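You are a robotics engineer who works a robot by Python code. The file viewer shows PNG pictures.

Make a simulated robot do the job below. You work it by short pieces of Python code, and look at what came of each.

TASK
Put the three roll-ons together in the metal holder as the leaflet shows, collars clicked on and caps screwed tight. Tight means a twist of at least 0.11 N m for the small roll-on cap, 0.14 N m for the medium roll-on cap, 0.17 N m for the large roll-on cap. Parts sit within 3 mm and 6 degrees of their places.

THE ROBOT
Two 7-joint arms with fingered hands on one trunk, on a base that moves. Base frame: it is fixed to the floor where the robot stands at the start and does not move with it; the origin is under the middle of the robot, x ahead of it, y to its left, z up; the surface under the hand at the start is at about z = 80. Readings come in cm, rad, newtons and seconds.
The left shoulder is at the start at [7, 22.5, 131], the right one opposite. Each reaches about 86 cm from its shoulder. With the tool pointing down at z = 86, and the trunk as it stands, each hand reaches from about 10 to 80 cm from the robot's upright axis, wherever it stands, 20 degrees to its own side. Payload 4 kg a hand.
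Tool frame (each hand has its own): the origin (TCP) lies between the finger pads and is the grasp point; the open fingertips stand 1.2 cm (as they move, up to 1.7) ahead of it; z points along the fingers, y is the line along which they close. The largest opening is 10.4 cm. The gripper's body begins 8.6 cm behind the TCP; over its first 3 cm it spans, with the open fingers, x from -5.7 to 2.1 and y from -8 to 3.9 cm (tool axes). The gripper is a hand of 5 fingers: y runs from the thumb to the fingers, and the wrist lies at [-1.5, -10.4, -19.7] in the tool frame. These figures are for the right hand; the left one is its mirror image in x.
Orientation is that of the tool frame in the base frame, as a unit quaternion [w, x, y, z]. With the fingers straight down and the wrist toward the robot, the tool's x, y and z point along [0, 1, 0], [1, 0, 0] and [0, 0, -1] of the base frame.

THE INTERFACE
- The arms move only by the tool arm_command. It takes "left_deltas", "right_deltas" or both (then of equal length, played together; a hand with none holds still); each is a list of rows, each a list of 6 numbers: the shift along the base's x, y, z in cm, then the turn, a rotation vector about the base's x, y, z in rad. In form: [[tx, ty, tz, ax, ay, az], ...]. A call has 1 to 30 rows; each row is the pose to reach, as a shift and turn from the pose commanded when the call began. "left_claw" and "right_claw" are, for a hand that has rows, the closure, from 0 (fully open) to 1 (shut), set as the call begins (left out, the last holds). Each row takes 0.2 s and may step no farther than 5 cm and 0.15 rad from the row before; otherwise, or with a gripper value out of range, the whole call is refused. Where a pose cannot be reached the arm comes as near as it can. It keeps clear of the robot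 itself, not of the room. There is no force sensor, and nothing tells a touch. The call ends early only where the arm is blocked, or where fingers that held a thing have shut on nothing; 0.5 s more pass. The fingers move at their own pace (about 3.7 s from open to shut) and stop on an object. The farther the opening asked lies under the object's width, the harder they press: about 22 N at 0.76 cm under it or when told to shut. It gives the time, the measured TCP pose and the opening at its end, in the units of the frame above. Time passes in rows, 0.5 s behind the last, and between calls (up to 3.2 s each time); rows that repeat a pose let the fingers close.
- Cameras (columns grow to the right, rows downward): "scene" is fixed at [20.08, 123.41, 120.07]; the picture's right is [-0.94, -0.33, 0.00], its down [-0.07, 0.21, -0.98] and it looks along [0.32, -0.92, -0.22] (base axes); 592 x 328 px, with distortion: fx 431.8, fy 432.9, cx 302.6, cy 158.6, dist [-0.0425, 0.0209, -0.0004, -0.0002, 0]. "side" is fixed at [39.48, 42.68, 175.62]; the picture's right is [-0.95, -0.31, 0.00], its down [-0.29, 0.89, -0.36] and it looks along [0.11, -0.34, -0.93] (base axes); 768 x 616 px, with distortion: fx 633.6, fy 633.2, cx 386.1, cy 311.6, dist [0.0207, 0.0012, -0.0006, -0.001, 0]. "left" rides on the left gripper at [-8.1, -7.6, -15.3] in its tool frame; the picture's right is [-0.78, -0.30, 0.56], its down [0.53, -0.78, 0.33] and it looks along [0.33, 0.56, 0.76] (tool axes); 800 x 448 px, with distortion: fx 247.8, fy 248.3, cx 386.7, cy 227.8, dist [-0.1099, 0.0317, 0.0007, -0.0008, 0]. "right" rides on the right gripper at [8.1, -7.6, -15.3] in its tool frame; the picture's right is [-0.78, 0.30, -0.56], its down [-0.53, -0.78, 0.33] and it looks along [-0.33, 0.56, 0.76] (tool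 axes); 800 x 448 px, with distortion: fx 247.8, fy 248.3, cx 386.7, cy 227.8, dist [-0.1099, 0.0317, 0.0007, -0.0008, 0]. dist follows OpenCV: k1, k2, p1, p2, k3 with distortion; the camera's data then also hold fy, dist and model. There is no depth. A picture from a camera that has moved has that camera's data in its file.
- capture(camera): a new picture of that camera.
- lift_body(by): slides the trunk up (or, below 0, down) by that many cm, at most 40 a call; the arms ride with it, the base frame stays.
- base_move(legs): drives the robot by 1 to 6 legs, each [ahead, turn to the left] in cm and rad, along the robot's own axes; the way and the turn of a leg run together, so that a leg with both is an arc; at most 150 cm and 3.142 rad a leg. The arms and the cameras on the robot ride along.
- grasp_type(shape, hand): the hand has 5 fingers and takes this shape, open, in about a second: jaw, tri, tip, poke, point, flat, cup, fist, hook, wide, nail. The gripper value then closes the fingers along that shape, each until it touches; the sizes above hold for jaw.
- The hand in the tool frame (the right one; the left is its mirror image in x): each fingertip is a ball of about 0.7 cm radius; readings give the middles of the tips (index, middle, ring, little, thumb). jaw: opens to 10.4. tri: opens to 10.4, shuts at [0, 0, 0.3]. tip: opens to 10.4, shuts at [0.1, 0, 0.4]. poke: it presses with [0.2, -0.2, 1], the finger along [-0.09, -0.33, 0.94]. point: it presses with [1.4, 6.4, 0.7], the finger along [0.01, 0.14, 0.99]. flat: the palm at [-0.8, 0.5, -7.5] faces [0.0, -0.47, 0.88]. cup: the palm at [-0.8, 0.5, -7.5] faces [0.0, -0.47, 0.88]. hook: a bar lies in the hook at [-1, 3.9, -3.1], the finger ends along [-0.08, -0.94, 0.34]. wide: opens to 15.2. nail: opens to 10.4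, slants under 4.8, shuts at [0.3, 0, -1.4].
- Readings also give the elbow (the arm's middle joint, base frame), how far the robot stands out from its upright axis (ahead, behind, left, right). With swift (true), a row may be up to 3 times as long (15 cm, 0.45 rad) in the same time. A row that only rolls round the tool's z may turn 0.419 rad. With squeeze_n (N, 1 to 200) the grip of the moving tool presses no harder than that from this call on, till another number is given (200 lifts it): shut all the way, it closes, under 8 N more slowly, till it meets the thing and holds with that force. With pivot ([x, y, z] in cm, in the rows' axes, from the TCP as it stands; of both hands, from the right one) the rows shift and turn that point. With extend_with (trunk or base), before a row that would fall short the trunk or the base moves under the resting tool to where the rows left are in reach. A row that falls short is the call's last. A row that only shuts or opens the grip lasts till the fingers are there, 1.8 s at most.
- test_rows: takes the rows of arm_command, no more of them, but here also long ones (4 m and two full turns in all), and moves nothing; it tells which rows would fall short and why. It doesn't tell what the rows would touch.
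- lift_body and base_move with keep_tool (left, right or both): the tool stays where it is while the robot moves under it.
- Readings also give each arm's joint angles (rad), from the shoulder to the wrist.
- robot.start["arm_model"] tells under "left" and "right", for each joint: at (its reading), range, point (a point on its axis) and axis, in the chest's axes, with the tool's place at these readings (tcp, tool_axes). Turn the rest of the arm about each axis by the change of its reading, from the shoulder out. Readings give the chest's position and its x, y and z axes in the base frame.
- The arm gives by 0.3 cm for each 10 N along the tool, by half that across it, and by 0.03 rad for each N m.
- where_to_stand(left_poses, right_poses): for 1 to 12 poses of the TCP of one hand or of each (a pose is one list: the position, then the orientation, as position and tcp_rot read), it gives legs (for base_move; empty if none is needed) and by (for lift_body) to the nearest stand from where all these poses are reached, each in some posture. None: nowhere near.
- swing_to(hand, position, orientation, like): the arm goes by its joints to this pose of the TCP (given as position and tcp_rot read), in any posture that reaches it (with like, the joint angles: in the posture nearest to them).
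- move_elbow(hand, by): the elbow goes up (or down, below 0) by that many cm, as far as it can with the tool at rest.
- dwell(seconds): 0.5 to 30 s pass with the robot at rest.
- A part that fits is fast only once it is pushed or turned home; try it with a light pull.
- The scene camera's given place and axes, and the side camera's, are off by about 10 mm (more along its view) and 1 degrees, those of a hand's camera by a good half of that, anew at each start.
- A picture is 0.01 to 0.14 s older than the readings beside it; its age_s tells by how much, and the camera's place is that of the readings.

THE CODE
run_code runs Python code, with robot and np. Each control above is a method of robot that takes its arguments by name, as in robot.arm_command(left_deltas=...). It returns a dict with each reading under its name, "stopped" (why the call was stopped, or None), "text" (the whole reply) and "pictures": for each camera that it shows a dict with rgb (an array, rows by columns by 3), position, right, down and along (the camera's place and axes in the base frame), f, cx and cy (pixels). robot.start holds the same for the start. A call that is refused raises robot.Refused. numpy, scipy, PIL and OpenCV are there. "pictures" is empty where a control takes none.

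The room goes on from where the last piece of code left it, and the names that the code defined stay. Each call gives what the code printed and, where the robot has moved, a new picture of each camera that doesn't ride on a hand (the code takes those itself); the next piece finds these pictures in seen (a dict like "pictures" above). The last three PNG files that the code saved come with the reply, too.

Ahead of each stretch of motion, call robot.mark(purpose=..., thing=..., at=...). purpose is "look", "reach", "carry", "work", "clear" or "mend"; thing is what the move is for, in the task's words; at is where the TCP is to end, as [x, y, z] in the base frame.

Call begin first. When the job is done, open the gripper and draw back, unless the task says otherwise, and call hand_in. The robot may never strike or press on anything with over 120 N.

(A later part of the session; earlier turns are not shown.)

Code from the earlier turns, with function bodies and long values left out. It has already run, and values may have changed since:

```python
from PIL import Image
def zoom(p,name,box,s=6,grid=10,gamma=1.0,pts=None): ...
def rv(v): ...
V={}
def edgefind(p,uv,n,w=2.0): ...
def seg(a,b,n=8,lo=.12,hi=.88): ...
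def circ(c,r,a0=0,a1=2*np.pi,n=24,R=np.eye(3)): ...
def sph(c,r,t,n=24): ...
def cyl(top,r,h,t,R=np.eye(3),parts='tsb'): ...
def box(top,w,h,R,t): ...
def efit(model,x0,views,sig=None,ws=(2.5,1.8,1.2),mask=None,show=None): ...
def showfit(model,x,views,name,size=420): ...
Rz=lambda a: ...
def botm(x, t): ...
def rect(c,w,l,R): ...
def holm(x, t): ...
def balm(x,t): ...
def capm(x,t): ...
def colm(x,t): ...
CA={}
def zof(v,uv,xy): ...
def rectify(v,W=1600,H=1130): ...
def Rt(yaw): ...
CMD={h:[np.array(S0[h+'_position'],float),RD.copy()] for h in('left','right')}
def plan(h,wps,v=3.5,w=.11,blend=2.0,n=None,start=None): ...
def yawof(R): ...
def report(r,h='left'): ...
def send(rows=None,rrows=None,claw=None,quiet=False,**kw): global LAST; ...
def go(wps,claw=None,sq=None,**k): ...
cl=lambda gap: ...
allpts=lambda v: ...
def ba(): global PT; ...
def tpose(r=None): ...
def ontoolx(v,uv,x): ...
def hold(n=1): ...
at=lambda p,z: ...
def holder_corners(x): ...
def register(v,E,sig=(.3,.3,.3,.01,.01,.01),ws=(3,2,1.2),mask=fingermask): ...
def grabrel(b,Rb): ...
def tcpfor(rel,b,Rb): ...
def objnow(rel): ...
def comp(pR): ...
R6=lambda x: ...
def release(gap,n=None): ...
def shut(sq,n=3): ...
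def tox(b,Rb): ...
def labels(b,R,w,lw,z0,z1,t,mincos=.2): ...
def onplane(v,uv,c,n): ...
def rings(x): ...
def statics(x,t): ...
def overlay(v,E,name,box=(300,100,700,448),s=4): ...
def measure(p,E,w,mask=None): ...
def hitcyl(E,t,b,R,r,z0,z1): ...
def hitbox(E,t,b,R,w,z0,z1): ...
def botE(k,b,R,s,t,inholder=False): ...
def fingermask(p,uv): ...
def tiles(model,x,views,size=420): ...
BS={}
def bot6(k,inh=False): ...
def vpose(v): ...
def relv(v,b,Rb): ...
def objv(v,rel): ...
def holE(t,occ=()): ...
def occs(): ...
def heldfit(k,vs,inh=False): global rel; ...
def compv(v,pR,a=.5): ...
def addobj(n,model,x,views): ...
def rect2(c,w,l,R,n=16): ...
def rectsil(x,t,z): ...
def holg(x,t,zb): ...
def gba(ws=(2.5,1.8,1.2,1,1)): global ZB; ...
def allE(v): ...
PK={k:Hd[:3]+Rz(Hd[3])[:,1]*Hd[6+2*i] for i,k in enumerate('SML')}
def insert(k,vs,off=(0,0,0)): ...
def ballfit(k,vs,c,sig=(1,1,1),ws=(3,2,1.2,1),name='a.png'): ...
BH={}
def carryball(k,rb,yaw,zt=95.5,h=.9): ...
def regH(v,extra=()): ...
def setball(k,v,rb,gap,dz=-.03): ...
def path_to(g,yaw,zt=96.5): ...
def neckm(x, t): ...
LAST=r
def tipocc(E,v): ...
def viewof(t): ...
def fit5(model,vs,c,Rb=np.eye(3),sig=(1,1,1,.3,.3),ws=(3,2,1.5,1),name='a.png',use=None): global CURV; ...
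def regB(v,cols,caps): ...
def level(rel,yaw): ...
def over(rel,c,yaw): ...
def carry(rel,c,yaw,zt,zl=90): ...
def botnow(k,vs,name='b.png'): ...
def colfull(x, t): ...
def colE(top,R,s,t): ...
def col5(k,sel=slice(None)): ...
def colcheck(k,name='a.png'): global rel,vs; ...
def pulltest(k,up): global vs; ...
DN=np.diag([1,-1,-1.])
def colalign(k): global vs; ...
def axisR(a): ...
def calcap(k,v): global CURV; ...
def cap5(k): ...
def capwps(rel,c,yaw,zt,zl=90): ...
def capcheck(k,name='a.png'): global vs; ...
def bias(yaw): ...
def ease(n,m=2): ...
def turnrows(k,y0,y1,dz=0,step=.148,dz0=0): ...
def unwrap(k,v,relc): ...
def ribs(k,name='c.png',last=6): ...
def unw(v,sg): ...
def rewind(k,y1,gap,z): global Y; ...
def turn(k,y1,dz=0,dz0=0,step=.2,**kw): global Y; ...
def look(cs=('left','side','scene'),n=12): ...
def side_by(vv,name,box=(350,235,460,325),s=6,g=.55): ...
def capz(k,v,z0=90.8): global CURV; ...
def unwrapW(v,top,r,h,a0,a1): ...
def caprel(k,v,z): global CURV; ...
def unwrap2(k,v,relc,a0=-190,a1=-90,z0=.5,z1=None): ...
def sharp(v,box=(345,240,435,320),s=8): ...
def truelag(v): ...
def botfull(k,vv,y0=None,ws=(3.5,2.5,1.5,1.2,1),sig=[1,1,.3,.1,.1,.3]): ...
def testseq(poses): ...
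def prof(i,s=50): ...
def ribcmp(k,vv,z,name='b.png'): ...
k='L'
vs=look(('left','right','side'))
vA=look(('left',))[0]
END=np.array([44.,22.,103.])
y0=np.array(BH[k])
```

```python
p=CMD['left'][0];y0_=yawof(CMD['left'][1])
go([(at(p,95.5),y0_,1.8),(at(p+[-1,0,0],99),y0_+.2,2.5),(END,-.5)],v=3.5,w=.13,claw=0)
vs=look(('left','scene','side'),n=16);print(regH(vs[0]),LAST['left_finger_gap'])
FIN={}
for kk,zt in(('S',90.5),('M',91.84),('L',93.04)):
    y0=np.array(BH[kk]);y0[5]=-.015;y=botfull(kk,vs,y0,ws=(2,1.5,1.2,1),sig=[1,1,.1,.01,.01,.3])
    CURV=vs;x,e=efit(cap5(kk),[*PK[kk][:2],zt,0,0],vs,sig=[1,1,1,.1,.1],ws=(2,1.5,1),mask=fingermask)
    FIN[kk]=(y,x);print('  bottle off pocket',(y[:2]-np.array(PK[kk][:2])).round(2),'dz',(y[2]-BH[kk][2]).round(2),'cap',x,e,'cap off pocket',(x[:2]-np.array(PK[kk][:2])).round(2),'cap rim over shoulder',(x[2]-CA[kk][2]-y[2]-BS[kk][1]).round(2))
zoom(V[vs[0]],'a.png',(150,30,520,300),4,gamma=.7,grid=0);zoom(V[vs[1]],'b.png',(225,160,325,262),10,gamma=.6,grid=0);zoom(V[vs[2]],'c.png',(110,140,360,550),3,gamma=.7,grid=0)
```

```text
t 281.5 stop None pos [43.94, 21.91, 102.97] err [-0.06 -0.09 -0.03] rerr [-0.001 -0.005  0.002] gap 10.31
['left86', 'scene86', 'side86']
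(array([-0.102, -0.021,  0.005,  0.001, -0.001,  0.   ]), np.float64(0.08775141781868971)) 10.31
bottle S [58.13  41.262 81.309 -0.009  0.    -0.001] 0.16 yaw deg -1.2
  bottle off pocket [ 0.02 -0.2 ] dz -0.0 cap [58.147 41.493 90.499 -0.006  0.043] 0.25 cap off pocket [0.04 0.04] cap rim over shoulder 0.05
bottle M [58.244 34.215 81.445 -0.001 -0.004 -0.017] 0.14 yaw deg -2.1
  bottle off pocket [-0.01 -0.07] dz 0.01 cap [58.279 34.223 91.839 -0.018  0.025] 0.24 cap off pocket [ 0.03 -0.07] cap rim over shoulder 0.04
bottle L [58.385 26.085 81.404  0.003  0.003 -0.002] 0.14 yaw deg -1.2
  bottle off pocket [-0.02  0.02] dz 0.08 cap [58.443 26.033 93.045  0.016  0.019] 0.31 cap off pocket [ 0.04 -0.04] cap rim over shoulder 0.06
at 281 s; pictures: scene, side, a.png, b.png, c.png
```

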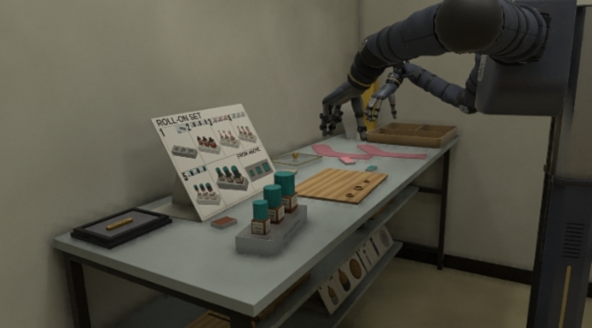

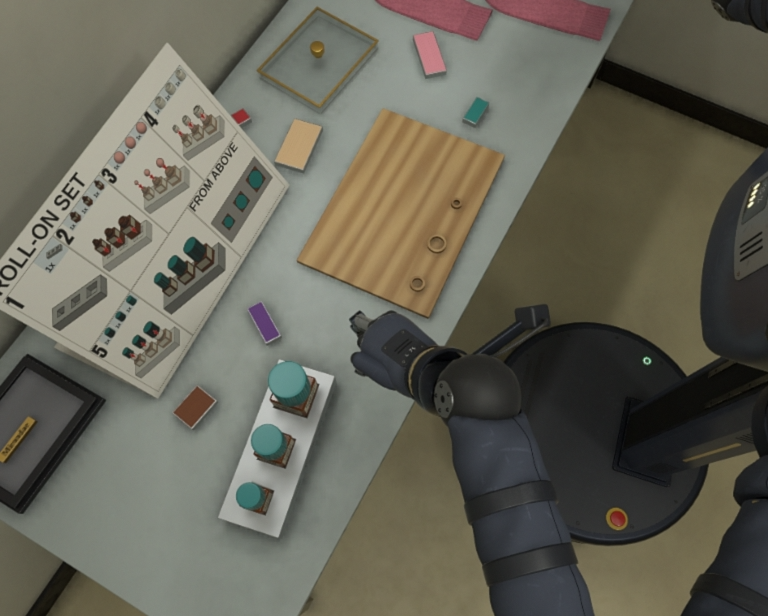

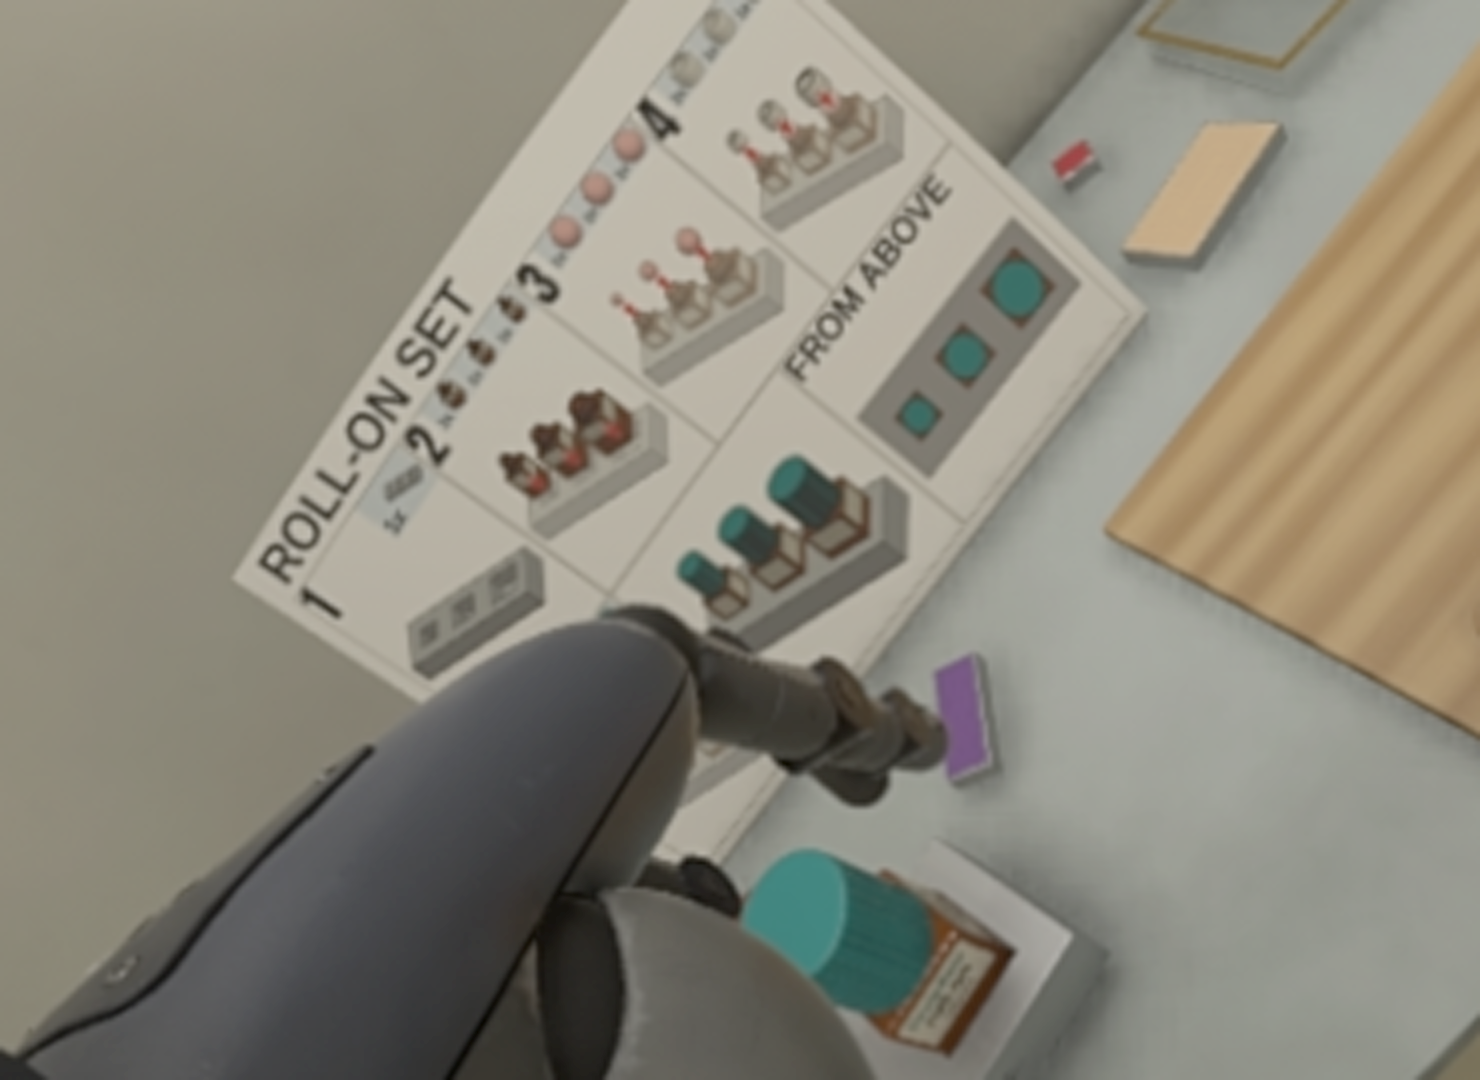

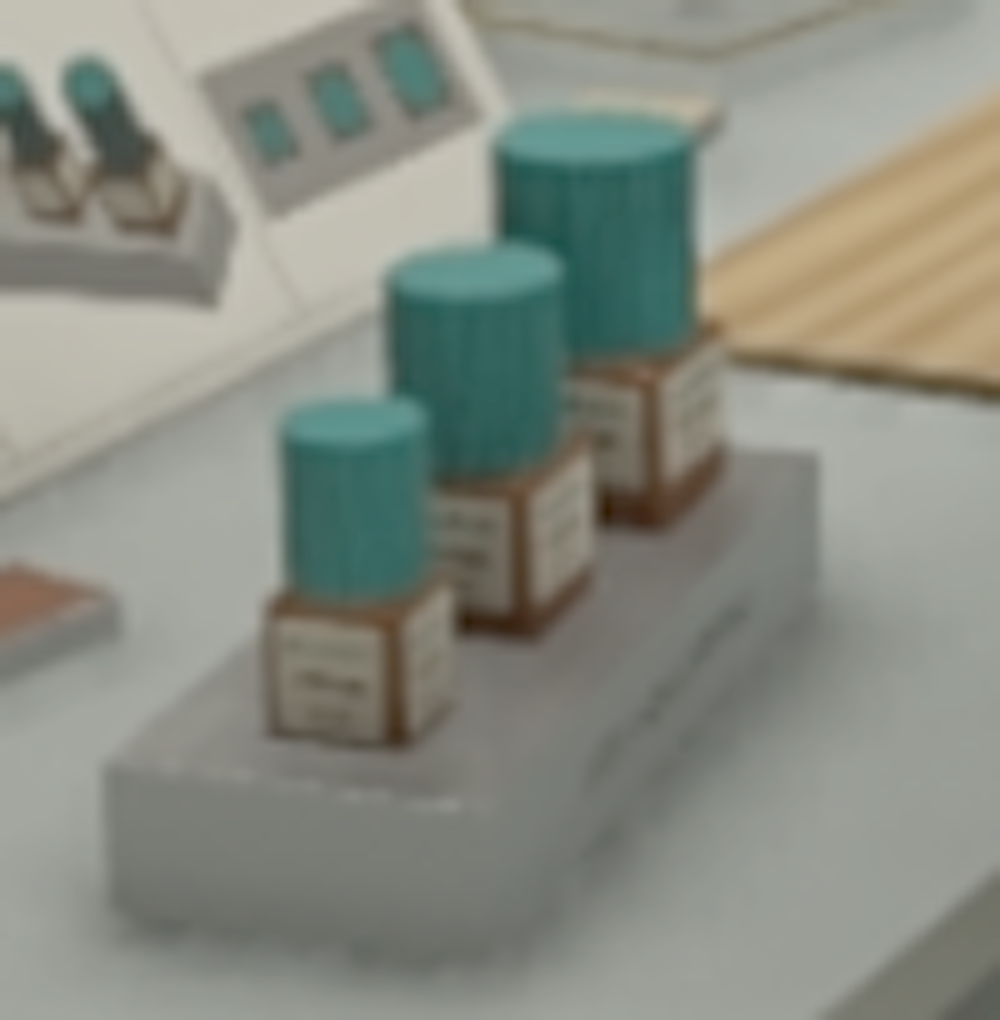

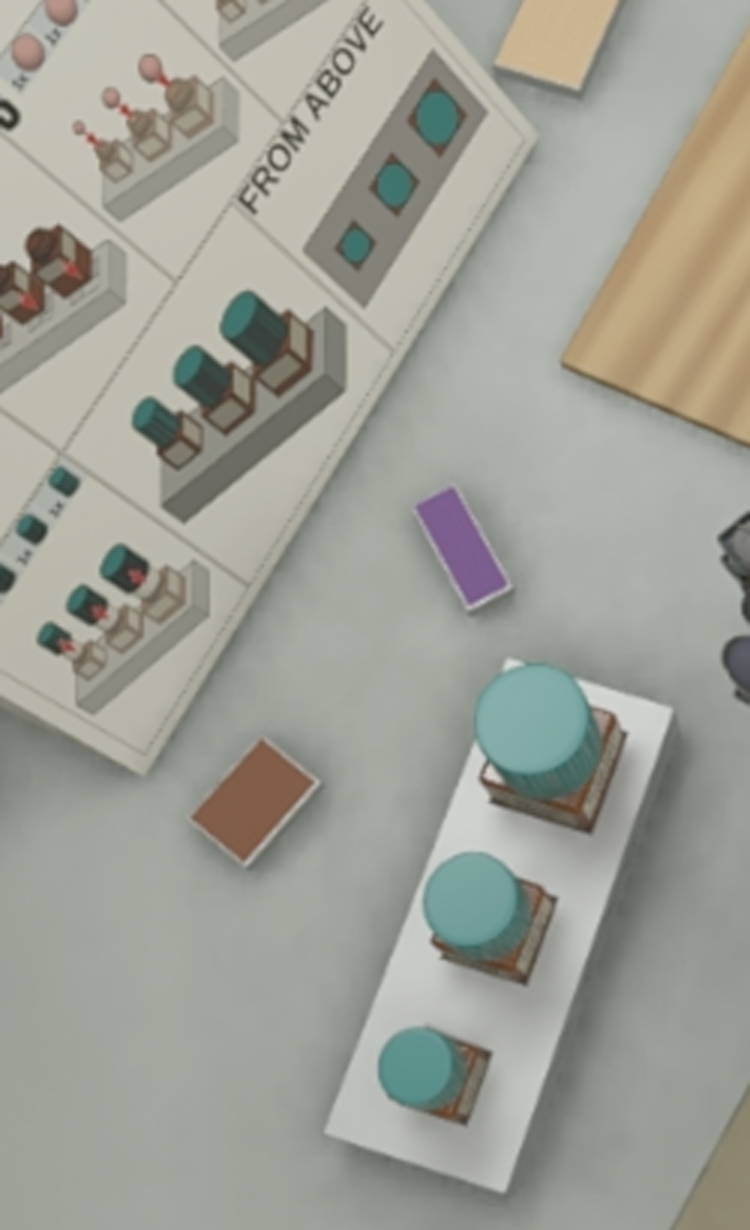

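```python
for kk,vv in(('S',['left66','left67','left69','left72','left79','left81']),('M',['left78','left79','left81','left83','left75']),('L',['left85','left86','side86'])):
    y0=np.array([*PK[kk][:2],BH[kk][2],0,0,-.02]);y=botfull(kk,vv,y0,ws=(2,1.5,1.2,1),sig=[1,1,.1,.003,.003,.3]);print('  off pocket',(y[:2]-np.array(PK[kk][:2])).round(2))
a=robot.start['pictures']['side']['rgb'];b=V['side86']['rgb']
Image.fromarray(np.hstack([a,b]).astype(np.uint8)).save('a.png')
Image.fromarray(np.hstack([robot.start['pictures']['scene']['rgb'],V['scene86']['rgb']]).astype(np.uint8)).save('b.png')
```

```text
bottle S [58.099 41.543 81.173 -0.002 -0.001  0.019] 0.28 yaw deg -0.0
  off pocket [-0.01  0.08]
bottle M [58.224 34.298 81.21   0.001  0.001 -0.006] 0.39 yaw deg -1.5
  off pocket [-0.02  0.01]
bottle L [58.404 26.066 81.329  0.004  0.    -0.008] 0.24 yaw deg -1.6
  off pocket [-0. -0.]
at 281 s; pictures: a.png, b.png
```

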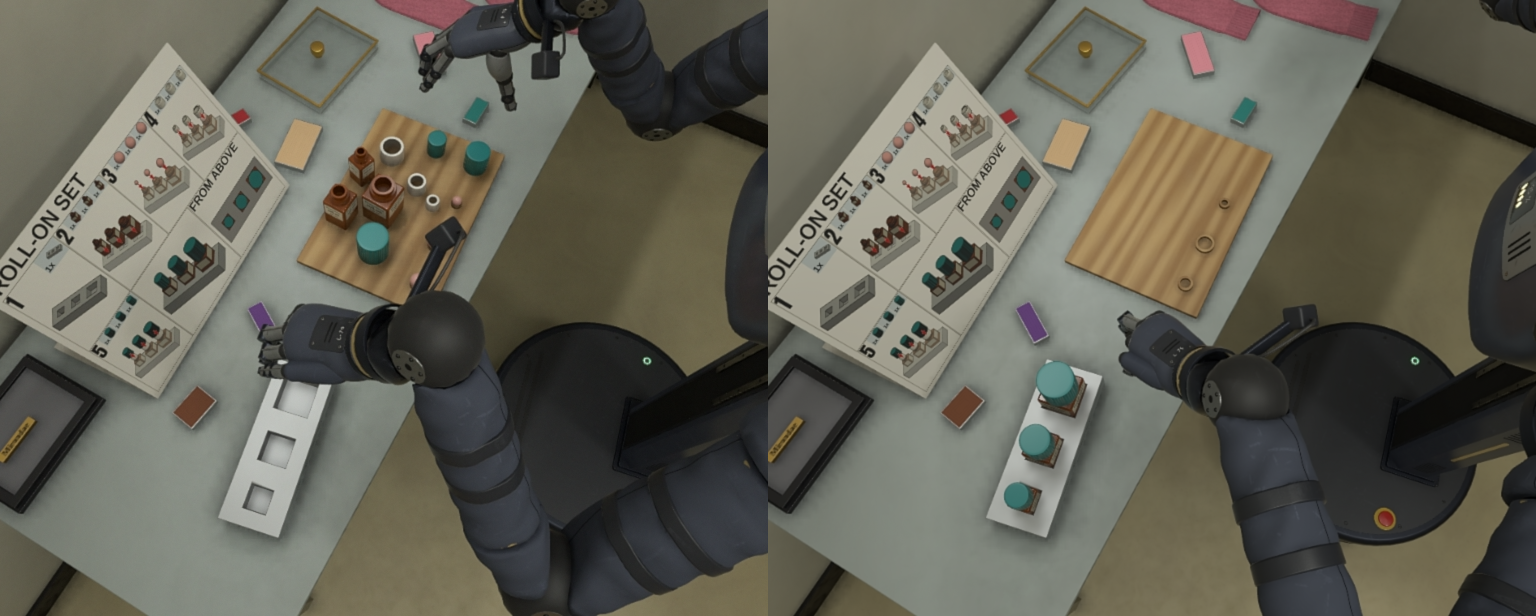

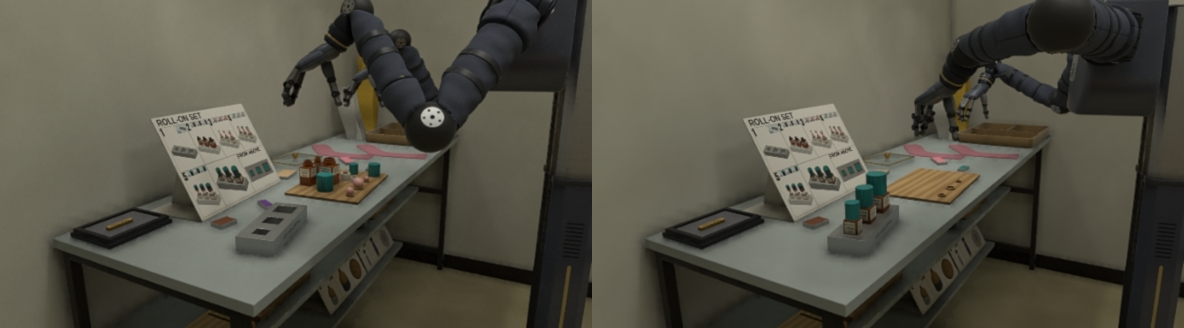

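Request:
hand_in()

```text
Handed in.
```

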